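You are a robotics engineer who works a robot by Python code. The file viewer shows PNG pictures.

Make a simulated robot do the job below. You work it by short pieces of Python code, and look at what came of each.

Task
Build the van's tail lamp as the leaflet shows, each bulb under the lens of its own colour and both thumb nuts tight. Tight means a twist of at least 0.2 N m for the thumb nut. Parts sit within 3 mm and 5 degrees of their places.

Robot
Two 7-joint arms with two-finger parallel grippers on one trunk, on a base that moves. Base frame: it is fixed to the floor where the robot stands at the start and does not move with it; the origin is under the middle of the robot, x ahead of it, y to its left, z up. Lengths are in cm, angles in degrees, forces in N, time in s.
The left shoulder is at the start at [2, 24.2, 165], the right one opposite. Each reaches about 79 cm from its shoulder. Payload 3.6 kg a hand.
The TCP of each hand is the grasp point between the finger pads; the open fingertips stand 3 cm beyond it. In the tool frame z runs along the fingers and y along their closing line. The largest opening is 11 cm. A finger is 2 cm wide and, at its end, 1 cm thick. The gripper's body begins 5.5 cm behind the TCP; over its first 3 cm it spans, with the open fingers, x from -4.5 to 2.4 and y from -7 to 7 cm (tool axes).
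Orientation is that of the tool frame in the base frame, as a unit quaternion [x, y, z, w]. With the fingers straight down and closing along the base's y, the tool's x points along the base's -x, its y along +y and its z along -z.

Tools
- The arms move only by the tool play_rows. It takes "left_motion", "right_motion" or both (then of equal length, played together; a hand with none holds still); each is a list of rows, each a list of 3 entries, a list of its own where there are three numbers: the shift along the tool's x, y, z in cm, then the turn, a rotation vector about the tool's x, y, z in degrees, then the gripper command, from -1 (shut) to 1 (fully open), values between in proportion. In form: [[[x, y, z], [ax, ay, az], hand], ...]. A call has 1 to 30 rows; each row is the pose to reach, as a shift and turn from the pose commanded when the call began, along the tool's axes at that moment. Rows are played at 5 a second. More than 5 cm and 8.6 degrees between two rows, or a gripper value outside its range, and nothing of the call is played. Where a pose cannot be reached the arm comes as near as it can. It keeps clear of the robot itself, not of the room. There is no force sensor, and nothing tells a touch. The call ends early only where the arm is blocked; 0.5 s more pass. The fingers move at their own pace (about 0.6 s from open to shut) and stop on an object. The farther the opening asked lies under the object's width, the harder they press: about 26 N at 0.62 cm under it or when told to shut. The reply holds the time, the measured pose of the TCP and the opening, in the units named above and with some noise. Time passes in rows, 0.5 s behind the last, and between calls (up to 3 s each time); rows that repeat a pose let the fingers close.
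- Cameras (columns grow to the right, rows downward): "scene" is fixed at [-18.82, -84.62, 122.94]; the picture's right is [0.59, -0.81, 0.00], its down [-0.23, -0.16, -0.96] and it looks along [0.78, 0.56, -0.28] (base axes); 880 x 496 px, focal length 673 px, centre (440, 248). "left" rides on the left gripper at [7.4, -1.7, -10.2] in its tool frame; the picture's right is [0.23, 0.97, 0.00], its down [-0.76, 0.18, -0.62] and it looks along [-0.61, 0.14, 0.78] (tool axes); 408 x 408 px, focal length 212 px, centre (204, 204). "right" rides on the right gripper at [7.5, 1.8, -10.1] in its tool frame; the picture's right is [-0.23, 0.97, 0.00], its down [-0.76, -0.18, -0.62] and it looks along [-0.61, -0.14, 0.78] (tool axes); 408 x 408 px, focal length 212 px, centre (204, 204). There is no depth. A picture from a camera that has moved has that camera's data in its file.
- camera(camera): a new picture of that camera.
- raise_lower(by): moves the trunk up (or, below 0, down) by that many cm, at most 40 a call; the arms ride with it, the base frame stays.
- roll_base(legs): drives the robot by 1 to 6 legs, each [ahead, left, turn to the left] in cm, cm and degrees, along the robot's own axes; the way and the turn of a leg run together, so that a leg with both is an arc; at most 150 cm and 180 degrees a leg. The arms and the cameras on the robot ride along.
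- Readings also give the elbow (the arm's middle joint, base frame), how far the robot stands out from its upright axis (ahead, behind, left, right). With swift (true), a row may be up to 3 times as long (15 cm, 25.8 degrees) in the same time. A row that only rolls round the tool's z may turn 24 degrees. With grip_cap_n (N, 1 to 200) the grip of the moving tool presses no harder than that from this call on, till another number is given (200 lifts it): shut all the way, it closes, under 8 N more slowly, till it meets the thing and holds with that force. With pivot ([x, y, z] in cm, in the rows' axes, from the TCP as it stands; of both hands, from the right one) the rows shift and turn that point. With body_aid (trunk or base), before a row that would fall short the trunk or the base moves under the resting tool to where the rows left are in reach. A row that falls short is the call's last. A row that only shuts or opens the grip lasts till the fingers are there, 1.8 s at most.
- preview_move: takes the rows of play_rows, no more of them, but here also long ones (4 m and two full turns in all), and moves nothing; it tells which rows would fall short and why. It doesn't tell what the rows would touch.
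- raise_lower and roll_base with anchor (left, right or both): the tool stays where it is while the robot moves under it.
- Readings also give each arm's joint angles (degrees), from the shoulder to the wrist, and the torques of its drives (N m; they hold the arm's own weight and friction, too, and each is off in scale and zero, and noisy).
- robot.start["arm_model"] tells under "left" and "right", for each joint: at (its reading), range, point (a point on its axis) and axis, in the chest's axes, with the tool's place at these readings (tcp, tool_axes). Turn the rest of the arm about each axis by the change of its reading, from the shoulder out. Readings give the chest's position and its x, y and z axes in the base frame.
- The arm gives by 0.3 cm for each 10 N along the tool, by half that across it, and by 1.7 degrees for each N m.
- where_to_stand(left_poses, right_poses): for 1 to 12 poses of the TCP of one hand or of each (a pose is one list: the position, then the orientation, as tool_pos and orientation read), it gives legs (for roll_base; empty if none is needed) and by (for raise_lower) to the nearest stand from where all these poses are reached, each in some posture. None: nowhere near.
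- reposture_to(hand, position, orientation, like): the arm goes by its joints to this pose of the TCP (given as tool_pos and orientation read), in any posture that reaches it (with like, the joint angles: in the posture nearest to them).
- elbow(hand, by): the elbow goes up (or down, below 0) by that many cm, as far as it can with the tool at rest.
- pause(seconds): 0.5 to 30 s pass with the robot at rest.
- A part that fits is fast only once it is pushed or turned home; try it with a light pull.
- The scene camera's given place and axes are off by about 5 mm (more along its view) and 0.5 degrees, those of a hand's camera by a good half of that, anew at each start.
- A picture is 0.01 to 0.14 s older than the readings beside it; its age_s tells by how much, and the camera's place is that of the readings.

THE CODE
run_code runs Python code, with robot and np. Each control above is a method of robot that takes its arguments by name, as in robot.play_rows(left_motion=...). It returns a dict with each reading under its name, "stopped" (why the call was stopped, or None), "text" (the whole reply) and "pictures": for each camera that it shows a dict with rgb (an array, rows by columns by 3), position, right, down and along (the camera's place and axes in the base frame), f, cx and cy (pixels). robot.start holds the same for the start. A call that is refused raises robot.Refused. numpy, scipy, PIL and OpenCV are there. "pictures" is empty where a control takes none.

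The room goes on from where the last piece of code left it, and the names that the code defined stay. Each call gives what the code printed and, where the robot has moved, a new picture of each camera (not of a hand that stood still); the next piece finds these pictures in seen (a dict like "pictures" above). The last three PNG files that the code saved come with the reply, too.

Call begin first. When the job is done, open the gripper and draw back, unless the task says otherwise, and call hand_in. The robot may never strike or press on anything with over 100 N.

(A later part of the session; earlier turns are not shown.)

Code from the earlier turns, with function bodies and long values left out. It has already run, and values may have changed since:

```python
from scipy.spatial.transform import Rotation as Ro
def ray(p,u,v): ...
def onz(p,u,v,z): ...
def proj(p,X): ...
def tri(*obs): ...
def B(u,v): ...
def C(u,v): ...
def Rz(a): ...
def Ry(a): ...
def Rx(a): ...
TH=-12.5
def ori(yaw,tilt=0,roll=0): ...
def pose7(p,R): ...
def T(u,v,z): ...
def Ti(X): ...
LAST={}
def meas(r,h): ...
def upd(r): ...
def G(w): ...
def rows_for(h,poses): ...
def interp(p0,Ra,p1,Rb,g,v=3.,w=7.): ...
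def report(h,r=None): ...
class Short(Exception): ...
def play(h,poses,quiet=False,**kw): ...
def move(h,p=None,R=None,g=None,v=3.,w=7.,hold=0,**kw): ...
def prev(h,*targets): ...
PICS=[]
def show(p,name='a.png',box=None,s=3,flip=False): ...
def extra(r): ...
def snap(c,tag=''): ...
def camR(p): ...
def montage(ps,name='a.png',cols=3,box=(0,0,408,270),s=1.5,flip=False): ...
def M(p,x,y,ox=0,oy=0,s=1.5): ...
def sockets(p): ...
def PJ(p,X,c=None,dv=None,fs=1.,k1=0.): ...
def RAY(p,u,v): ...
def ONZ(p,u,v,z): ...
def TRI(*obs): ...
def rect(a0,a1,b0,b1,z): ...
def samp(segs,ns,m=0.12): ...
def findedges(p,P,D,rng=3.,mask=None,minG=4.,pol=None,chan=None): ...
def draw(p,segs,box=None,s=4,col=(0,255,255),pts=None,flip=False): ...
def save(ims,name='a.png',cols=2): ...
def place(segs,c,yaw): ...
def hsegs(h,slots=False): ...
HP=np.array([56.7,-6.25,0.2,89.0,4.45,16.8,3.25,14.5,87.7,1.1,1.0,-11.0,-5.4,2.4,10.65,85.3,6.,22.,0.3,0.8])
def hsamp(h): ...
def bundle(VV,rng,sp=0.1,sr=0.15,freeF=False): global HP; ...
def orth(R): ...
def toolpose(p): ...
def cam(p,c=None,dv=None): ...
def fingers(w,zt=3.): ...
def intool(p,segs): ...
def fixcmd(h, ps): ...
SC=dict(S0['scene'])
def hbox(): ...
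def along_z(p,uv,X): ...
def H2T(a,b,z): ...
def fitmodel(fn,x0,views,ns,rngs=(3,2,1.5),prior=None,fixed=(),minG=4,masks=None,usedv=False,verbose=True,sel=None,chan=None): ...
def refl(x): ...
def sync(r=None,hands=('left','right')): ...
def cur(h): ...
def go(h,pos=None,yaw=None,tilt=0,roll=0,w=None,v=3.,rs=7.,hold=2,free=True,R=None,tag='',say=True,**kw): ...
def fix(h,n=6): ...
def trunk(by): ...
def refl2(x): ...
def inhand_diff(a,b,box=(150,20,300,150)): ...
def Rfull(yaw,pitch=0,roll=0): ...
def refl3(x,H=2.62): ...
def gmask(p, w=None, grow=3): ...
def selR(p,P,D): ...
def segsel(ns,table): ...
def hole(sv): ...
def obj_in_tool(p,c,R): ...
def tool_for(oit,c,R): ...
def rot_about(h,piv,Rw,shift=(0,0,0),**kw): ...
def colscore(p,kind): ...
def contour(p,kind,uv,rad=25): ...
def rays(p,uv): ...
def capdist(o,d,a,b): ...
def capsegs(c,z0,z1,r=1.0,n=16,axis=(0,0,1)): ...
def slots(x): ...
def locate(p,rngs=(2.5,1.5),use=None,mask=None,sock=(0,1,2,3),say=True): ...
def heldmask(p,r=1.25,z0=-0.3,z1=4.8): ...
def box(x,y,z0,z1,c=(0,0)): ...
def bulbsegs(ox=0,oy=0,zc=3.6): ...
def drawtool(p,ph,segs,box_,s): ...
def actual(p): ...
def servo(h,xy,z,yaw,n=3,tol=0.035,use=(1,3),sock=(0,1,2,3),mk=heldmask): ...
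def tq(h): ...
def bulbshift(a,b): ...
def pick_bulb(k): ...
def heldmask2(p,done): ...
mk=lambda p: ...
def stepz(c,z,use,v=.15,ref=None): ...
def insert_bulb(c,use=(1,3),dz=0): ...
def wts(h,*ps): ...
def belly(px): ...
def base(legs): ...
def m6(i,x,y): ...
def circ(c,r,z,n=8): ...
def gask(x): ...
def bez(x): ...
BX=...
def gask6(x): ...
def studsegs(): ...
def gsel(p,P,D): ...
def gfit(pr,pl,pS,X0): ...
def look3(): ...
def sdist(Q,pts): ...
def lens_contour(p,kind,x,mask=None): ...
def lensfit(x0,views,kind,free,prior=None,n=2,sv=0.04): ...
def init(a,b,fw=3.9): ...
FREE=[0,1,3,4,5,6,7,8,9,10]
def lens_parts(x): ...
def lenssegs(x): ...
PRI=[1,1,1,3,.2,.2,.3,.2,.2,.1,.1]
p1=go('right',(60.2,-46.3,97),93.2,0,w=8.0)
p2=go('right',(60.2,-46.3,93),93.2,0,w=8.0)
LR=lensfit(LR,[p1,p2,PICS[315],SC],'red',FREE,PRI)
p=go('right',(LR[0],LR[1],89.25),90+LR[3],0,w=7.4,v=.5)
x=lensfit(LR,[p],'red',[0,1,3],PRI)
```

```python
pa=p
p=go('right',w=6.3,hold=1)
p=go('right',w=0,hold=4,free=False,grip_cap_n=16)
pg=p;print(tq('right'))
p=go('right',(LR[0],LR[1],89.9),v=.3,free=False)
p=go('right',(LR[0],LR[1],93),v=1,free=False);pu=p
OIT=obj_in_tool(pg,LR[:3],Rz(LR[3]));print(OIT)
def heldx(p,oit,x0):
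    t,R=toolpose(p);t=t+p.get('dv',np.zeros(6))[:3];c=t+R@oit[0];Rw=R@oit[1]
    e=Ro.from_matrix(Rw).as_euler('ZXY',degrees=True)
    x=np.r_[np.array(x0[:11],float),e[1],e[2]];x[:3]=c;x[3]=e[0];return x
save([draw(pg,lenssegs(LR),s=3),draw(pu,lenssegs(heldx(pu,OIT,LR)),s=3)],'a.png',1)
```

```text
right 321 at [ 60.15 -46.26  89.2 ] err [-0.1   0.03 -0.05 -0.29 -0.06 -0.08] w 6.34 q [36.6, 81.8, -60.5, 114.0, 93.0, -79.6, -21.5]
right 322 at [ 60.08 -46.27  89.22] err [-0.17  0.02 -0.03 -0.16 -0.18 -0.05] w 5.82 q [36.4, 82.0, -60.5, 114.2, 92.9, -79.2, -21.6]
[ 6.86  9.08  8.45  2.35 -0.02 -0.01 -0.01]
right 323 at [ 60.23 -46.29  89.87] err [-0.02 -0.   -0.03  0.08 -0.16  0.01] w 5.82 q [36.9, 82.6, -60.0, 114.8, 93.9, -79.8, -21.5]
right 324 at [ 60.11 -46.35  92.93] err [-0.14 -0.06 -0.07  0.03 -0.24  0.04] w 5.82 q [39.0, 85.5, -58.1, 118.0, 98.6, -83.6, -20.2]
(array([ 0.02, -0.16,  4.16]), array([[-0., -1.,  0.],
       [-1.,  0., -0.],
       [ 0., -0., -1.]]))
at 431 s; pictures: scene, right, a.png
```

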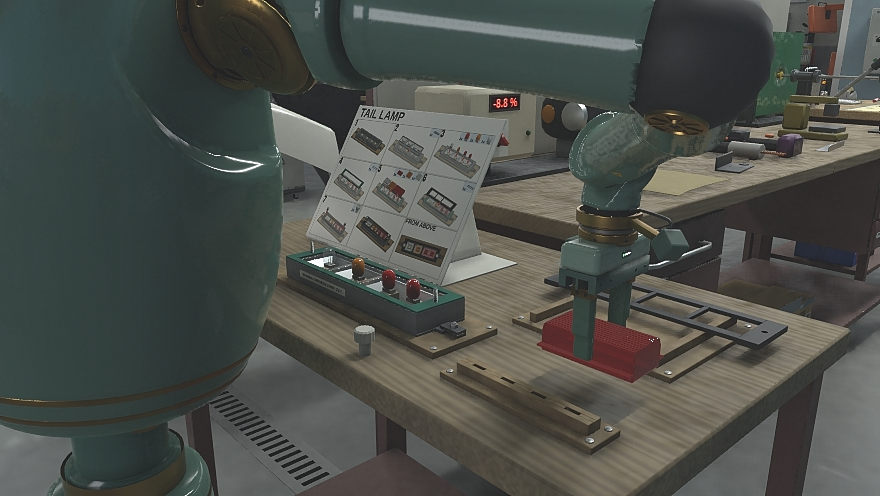

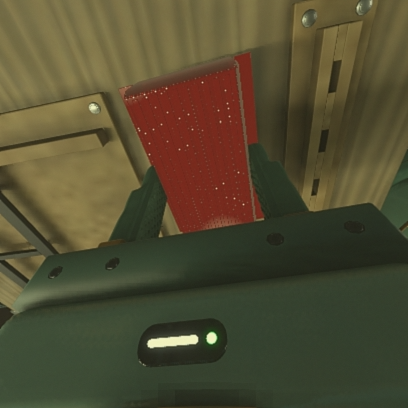

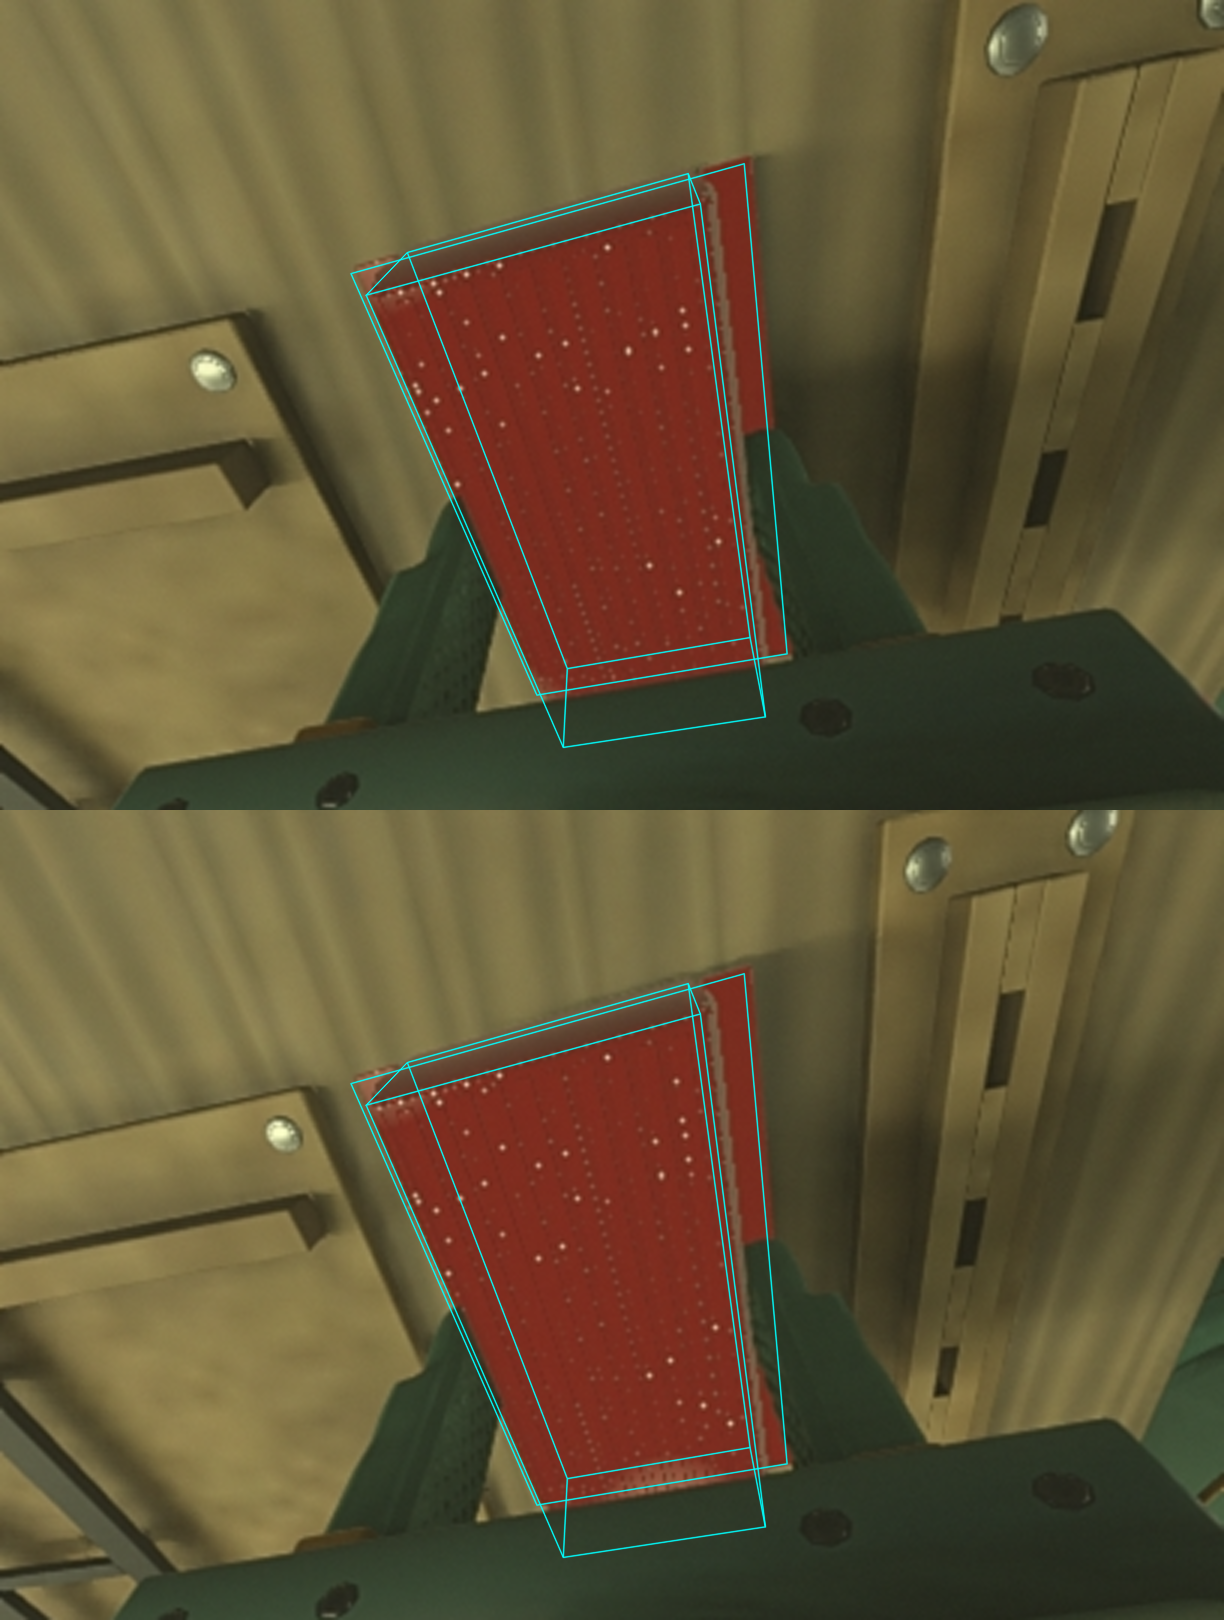

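```python
print(HP,BX)
LR[4]=2.94;LR[5]=5.99;LR[8]=3.78
OIT=(np.array([0.03,0.,4.16]),OIT[1])
go('right',(LR[0],LR[1],99.5),v=2)
TR=H2T(0,-8.22,88.9);print(TR)
p3=go('right',(TR[0],TR[1],99.5),90.31,v=3)
p4=go('right',(TR[0],TR[1],96.6),90.31,v=1.5)
pS=snap('scene')
GX=[HP[0],HP[1],89.55,HP[2],0,0]
def chsegs(z=89.26):
    S=[]
    for b0,b1 in((-14.31,-2.13),(-1.33,6.09),(6.89,14.31)): S+=rect(-3.04,3.04,b0,b1,z)
    return place(S,np.array([HP[0],HP[1],0]),HP[2])
def ov(p,x,box=None,s=4):
    a=draw(p,gask6(GX)+chsegs()+studsegs(),box=box,s=s,col=(255,255,0))
    b=draw(p,lenssegs(x),box=box,s=s) if x is not None else a
    c=draw(p,[],box=box,s=s)
    m=(np.abs(b.astype(int)-c).sum(2)>0)[...,None];return np.where(m,b,a)
save([ov(p4,heldx(p4,OIT,LR)),draw(p4,[],s=4)],'a.png',1)
save([ov(pS,heldx(p4,OIT,LR),box=(280,220,480,340),s=8)],'b.png',1)
```

```text
[ 56.59  -6.2    0.31  89.26   4.48  16.96   3.37  14.6   88.03   1.11   1.1  -11.    -5.4    2.38  10.57  85.82   5.99  21.94   0.3    0.8 ] [ 84.25 -39.07  87.7    0.32   4.46  16.97   3.04  14.31  15.79   0.35  -6.49   1.73   0.34]
right 325 at [ 60.28 -46.23  99.52] err [ 0.03  0.06  0.02  0.05 -0.09  0.08] w 5.81 q [44.1, 89.8, -52.7, 122.4, 110.2, -93.6, -16.9]
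[ 56.64 -14.42  88.9 ]
right 326 at [ 56.69 -14.32  99.64] err [0.05 0.09 0.14 0.12 0.01 0.12] w 5.8 q [70.5, 32.1, -75.7, 117.2, 114.8, -123.9, 48.7]
right 327 at [ 56.6  -14.37  96.67] err [-0.04  0.05  0.07  0.09  0.08  0.16] w 5.8 q [65.9, 31.9, -75.8, 115.7, 108.7, -121.7, 45.4]
at 436 s; pictures: scene, right, b.png
```

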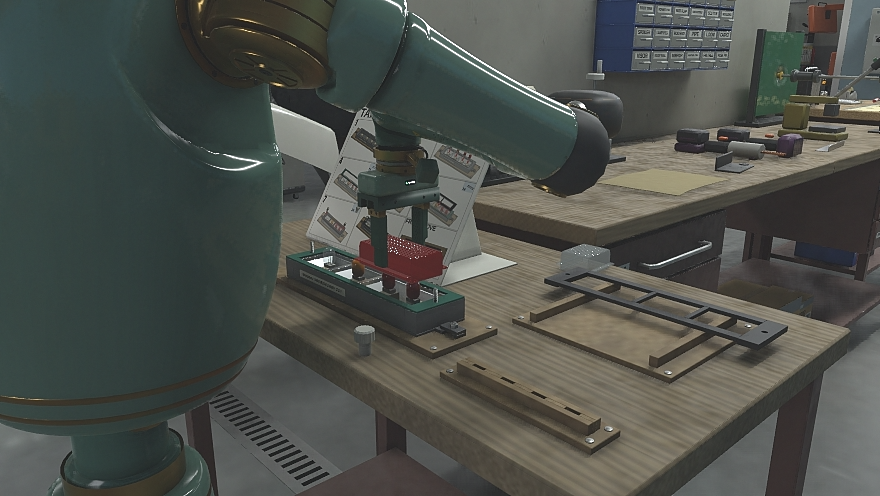

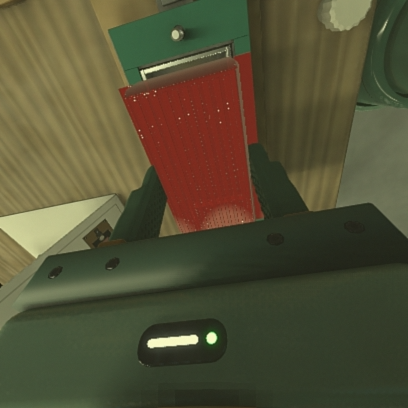

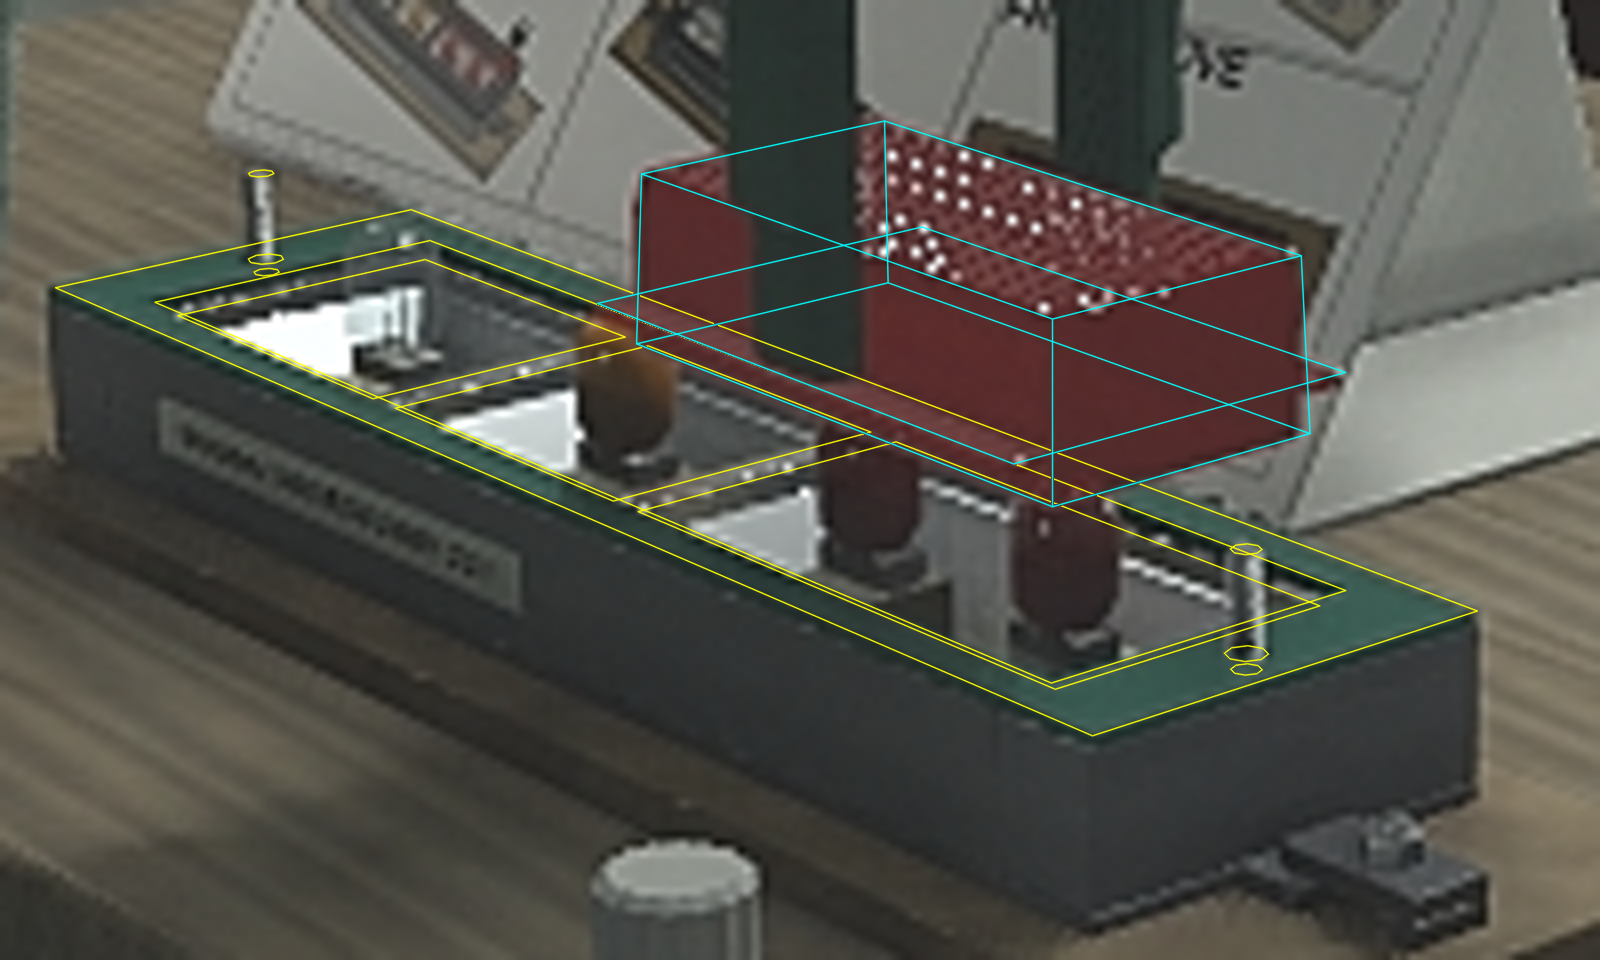

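```python
print(Ti(LAST['right_elbow']))
bx=(90,0,290,130)
save([ov(p4,heldx(p4,OIT,LR),bx,7),draw(p4,[],box=bx,s=7)],'a.png',1)
```

```text
[ 55.96 -43.09 112.61]
at 436 s; pictures: a.png
```

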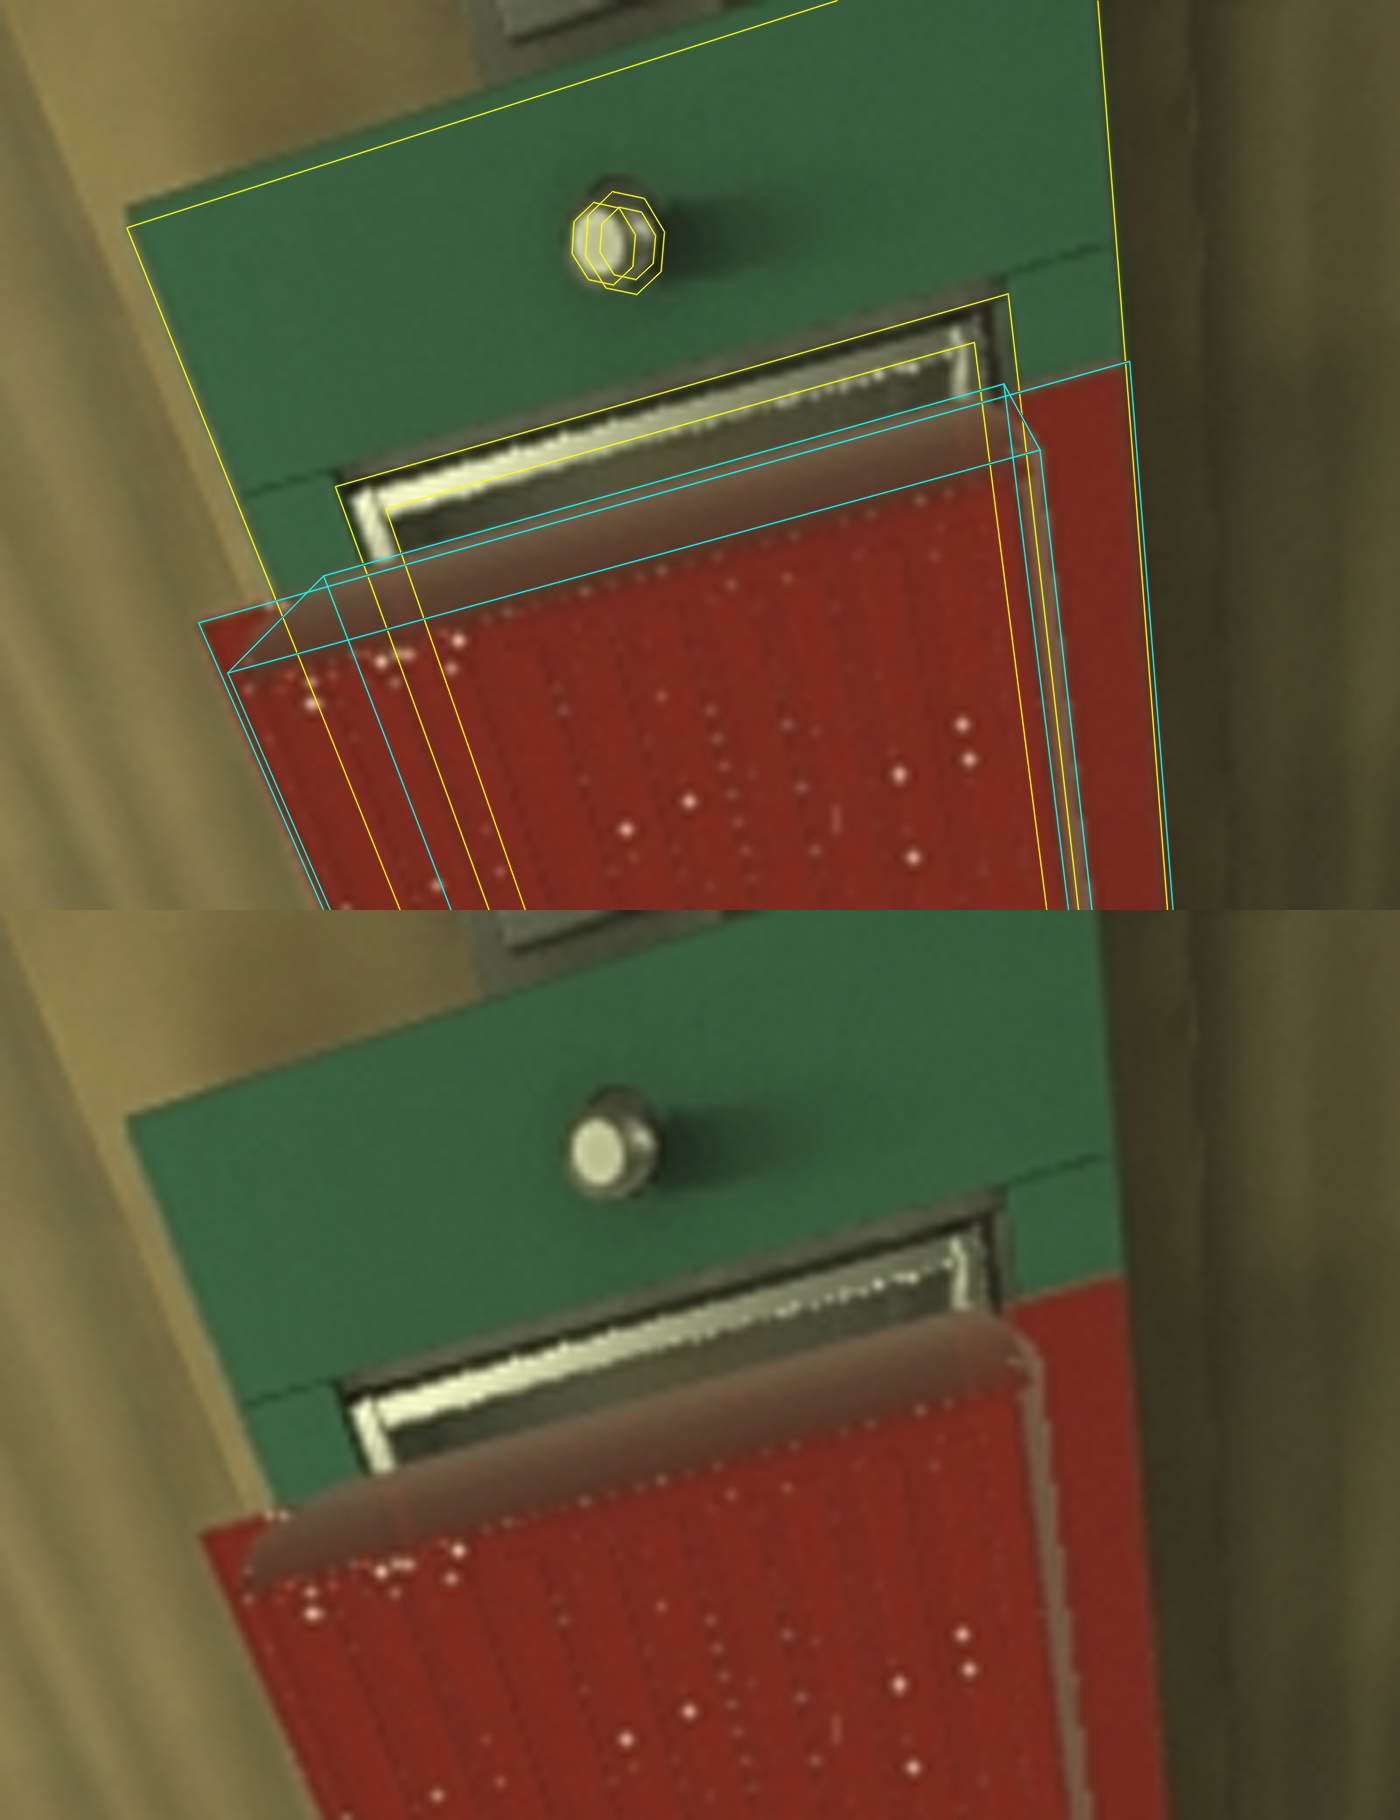

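```python
fix('right',2)
p=go('right',(TR[0],TR[1],95.2),90.31,v=.5)
p5=go('right',(TR[0],TR[1],94.2),90.31,v=.4);print(tq('right'))
pS=snap('scene')
GX=[HP[0],HP[1]-.1,89.55,HP[2],0,0]
save([ov(p5,heldx(p5,OIT,LR),bx,7),draw(p5,[],box=bx,s=7)],'a.png',1)
save([ov(pS,heldx(p5,OIT,LR),box=(330,230,480,330),s=9),draw(pS,[],box=(330,230,480,330),s=9)],'b.png',1)
```

```text
fix right [0.01 0.07 0.11 0.1  0.04 0.14]
right 329 at [ 56.55 -14.42  95.13] err [-0.09 -0.   -0.07 -0.26 -0.28 -0.25] w 5.8 q [63.9, 31.8, -76.2, 114.9, 105.6, -120.8, 44.5]
right 330 at [ 56.54 -14.55  94.13] err [-0.09 -0.13 -0.07 -0.26 -0.36 -0.31] w 5.8 q [61.6, 31.5, -75.2, 114.2, 103.7, -121.1, 43.6]
[12.97  0.28  8.69  3.94  0.   -0.03 -0.05]
at 438 s; pictures: scene, right, a.png, b.png
```

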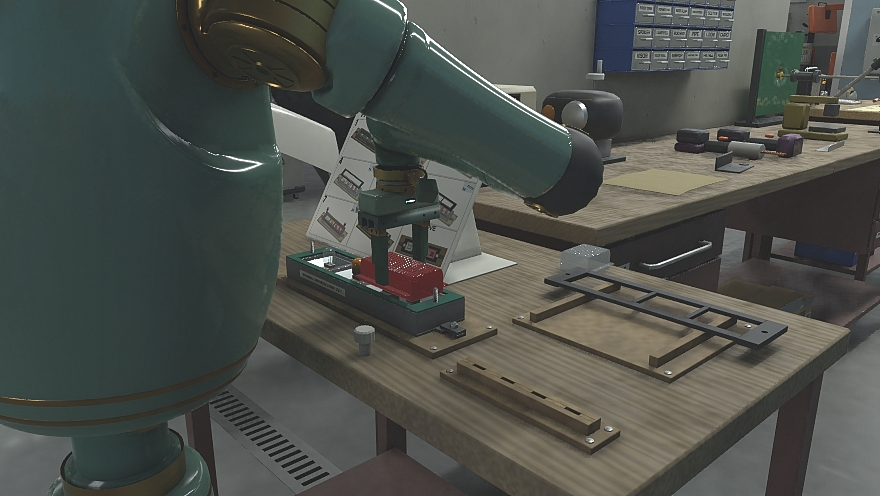

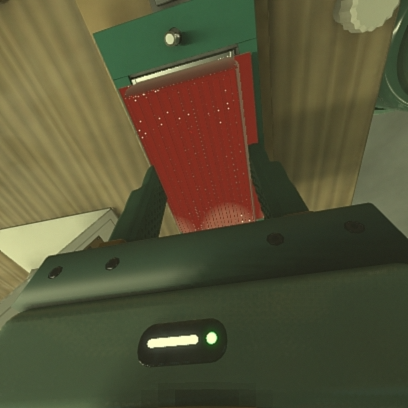

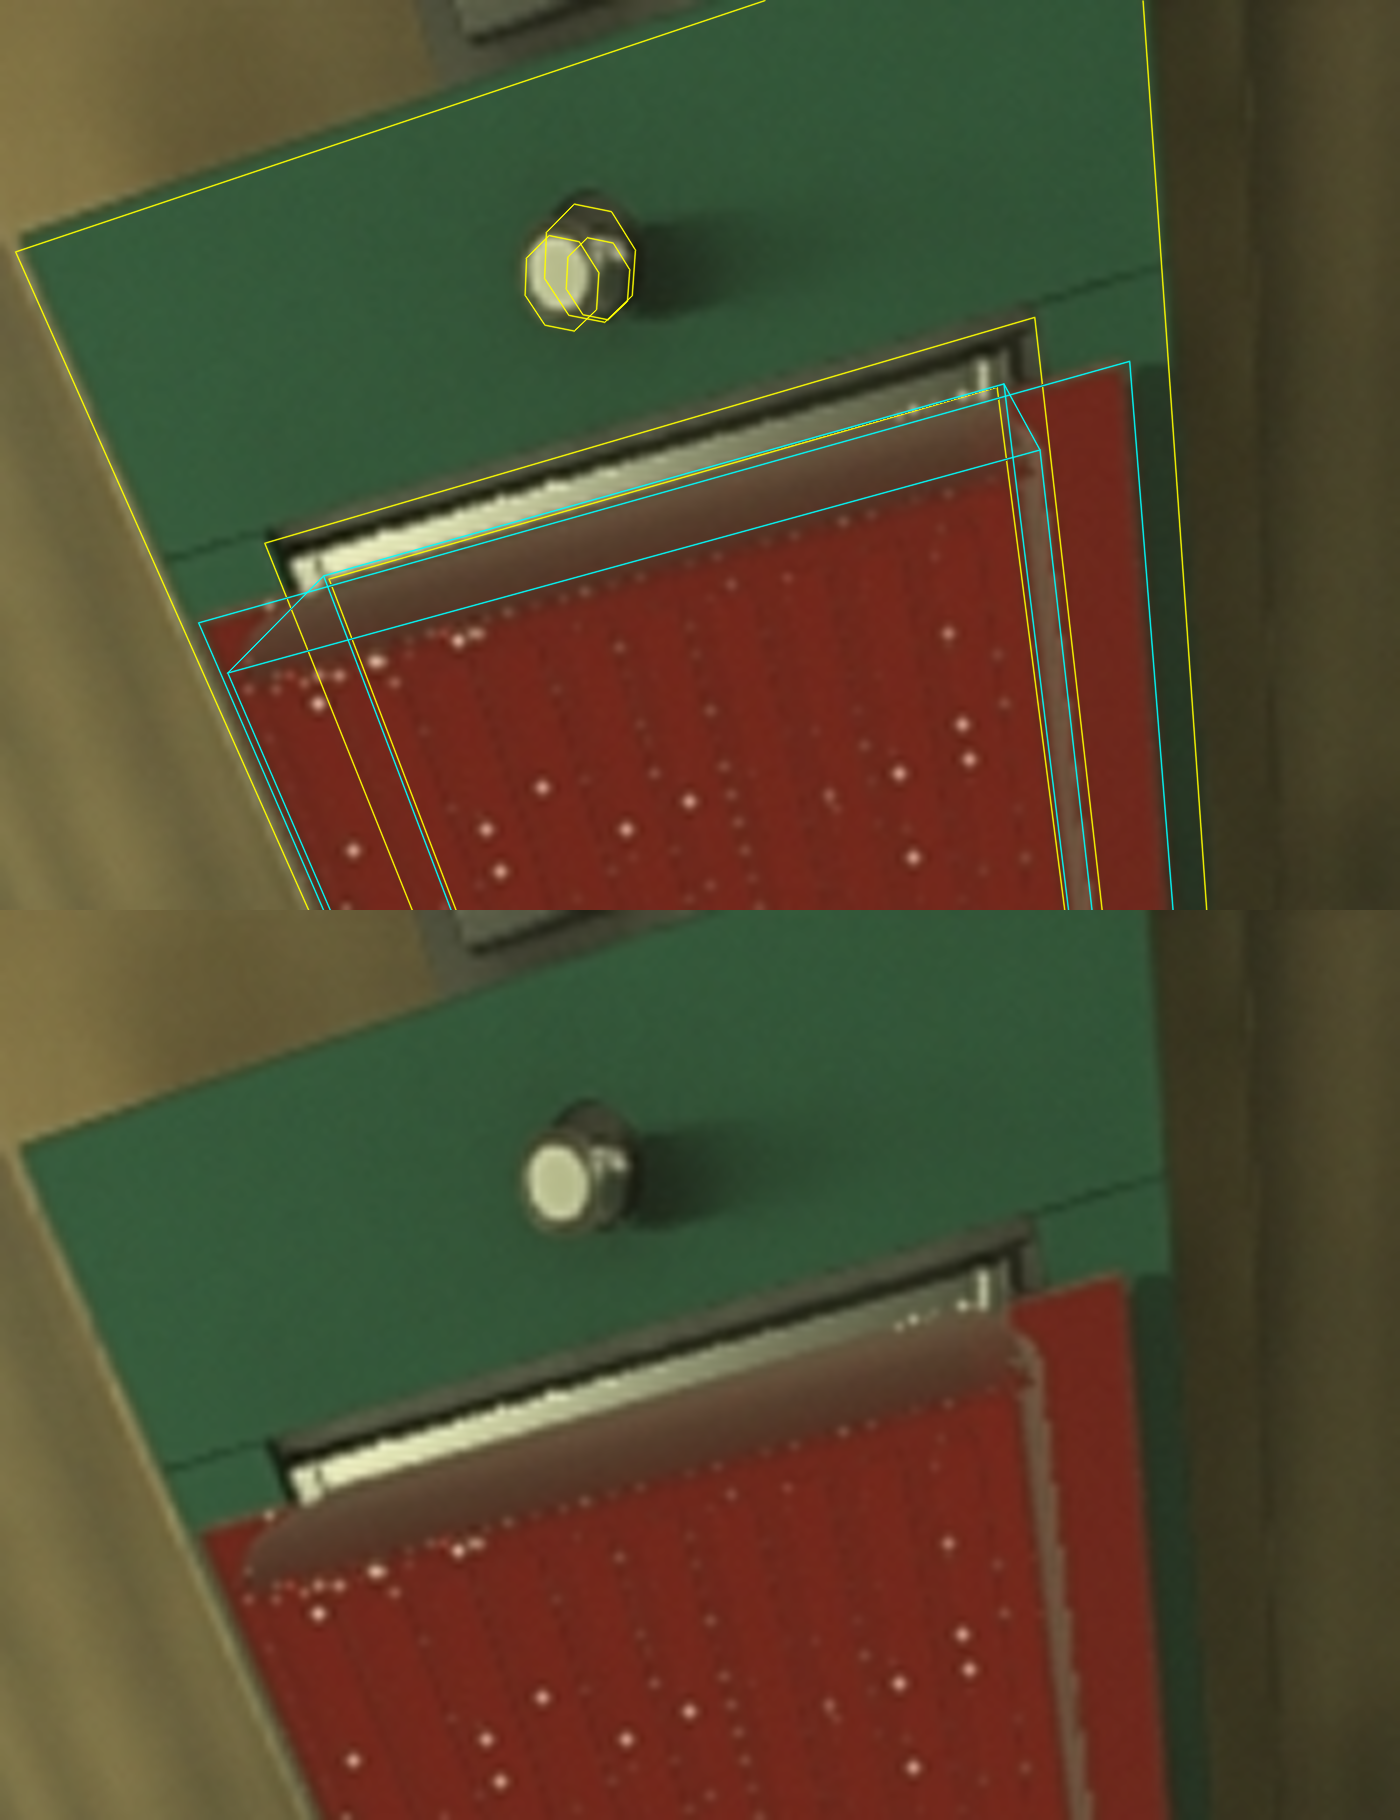

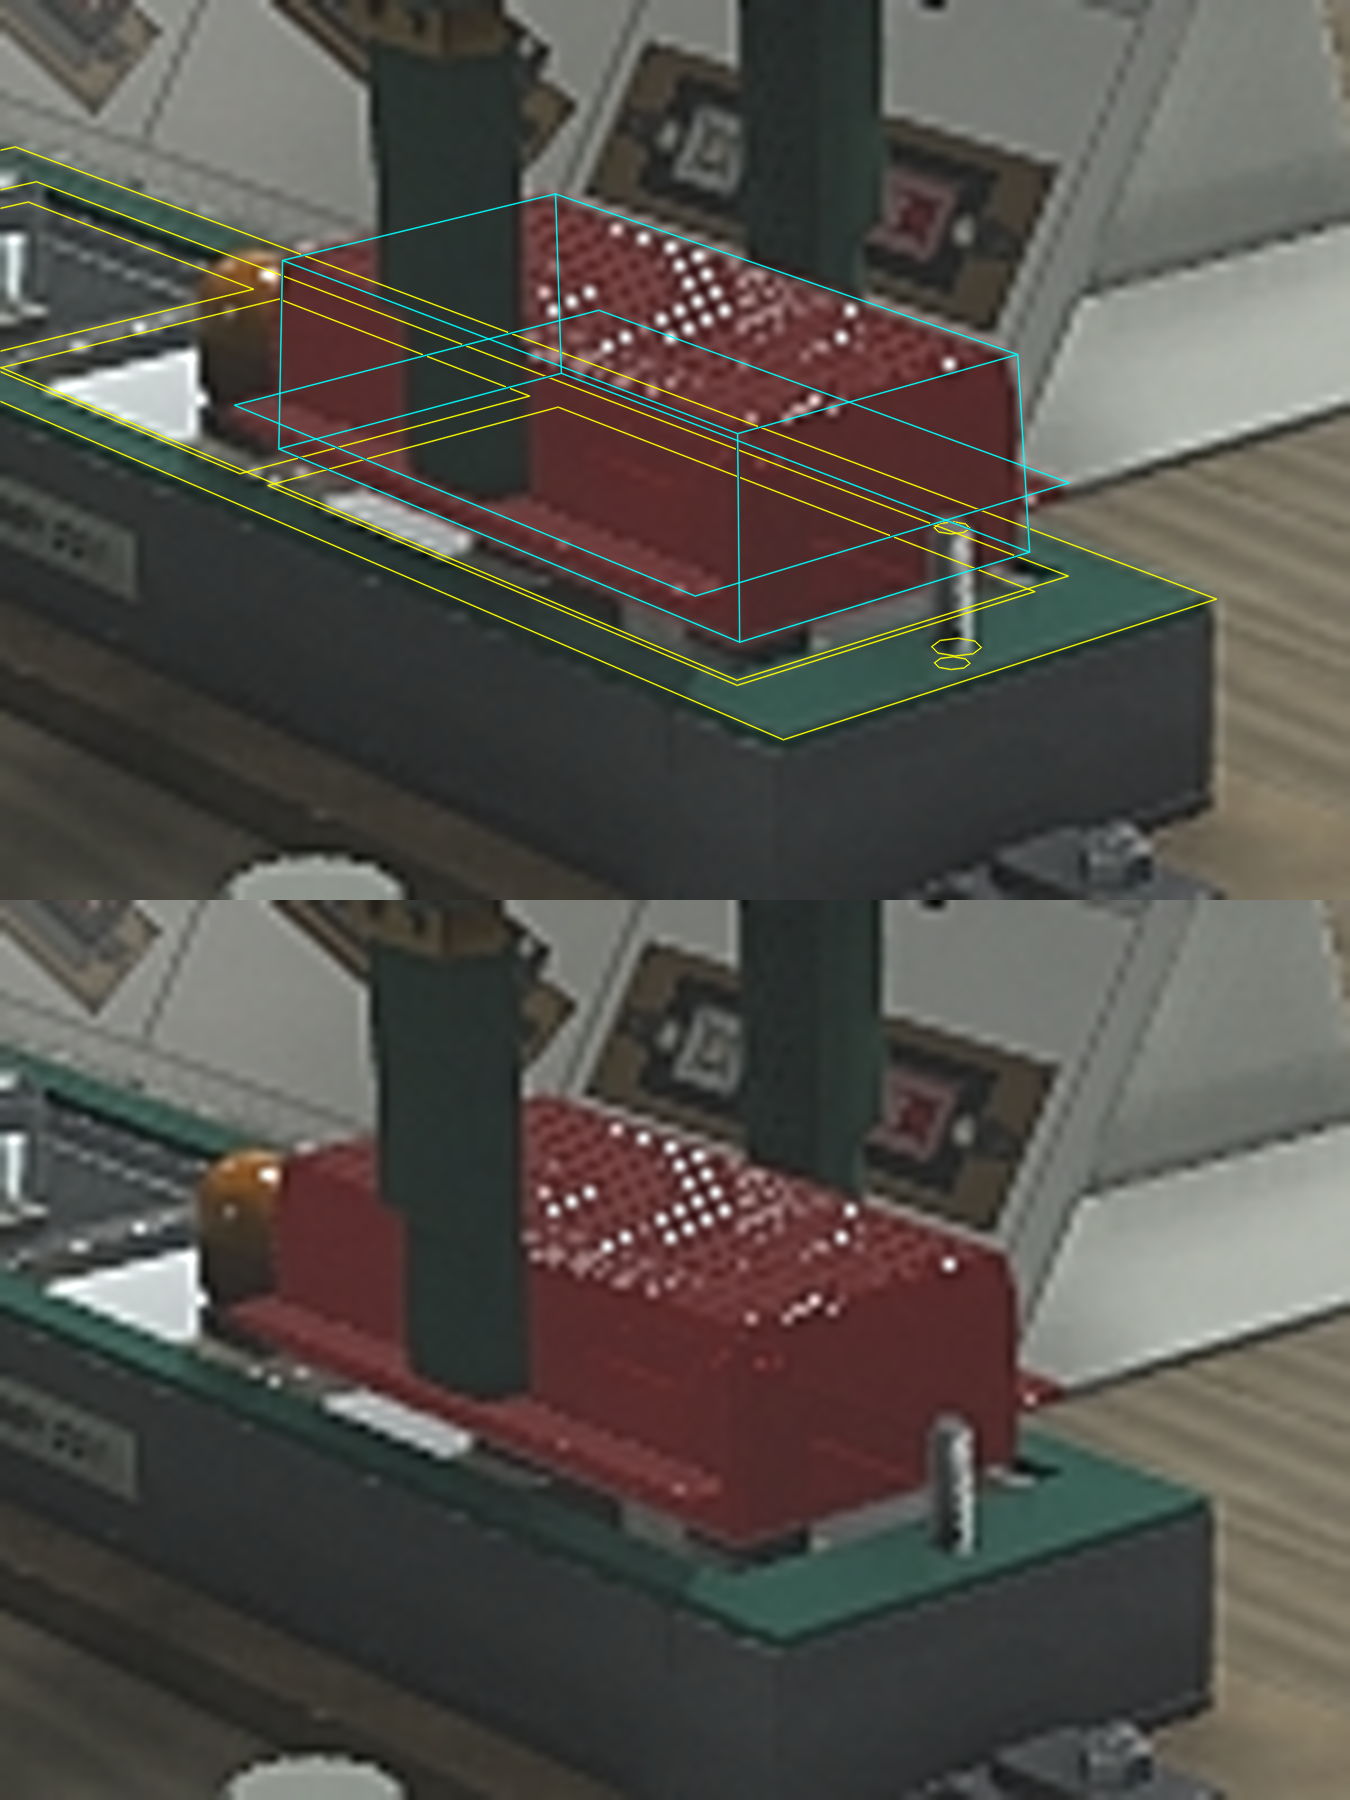

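```python
fix('right',2)
def down(h,c,zs,v=.15,**kw):
    out=[]
    for z in zs:
        p=go(h,(c[0],c[1],z),v=v,free=False,say=False,**kw);out.append(p)
        print('%.2f'%z,p['i'],toolpose(p)[0],'err',p['err'],p['w'],tq(h))
        if p['err'][2]>0.22: print('contact');break
    return out
o=down('right',TR,[93.9,93.65,93.45,93.25,93.05,92.9,92.75])
p6=o[-1];pS=snap('scene')
save([ov(p6,heldx(p6,OIT,LR),bx,7),draw(p6,[],box=bx,s=7)],'a.png',1)
save([ov(pS,heldx(p6,OIT,LR),box=(330,230,480,330),s=9),draw(pS,[],box=(330,230,480,330),s=9)],'b.png',1)
```

```text
fix right [-0.09 -0.07 -0.07 -0.26 -0.32 -0.28]
93.90 332 [ 56.69 -14.33  93.88] err [ 0.06  0.08 -0.02 -0.03 -0.04 -0.03] 5.8 [13.4   0.39  8.3   4.03 -0.05 -0.05 -0.01]
93.65 333 [ 56.69 -14.42  93.58] err [ 0.05 -0.   -0.07 -0.07  0.1  -0.04] 5.8 [12.57 -0.46  8.76  3.16 -0.05 -0.05 -0.06]
93.45 334 [ 56.67 -14.31  93.47] err [ 0.03  0.1   0.02 -0.02  0.02  0.03] 5.8 [13.11 -0.12  8.78  3.59 -0.06 -0.06 -0.04]
93.25 335 [ 56.65 -14.35  93.1 ] err [ 0.01  0.07 -0.15  0.02  0.06 -0.05] 5.8 [12.89 -0.01  8.45  3.81  0.01 -0.03 -0.03]
93.05 336 [ 56.64 -14.5   93.1 ] err [ 0.   -0.09  0.05 -0.05  0.16 -0.01] 5.8 [12.58 -0.43  6.93  2.96  0.09 -0.22 -0.03]
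92.90 337 [ 56.62 -14.47  93.07] err [-0.02 -0.05  0.17  0.02  0.29 -0.04] 5.8 [11.5   0.44  6.31  2.84 -0.18 -0.05 -0.04]
92.75 338 [ 56.61 -14.46  93.07] err [-0.03 -0.05  0.32  0.02  0.27 -0.05] 5.8 [10.64  0.45  5.37  2.24 -0.25  0.04  0.  ]
contact
at 444 s; pictures: scene, right, a.png, b.png
```

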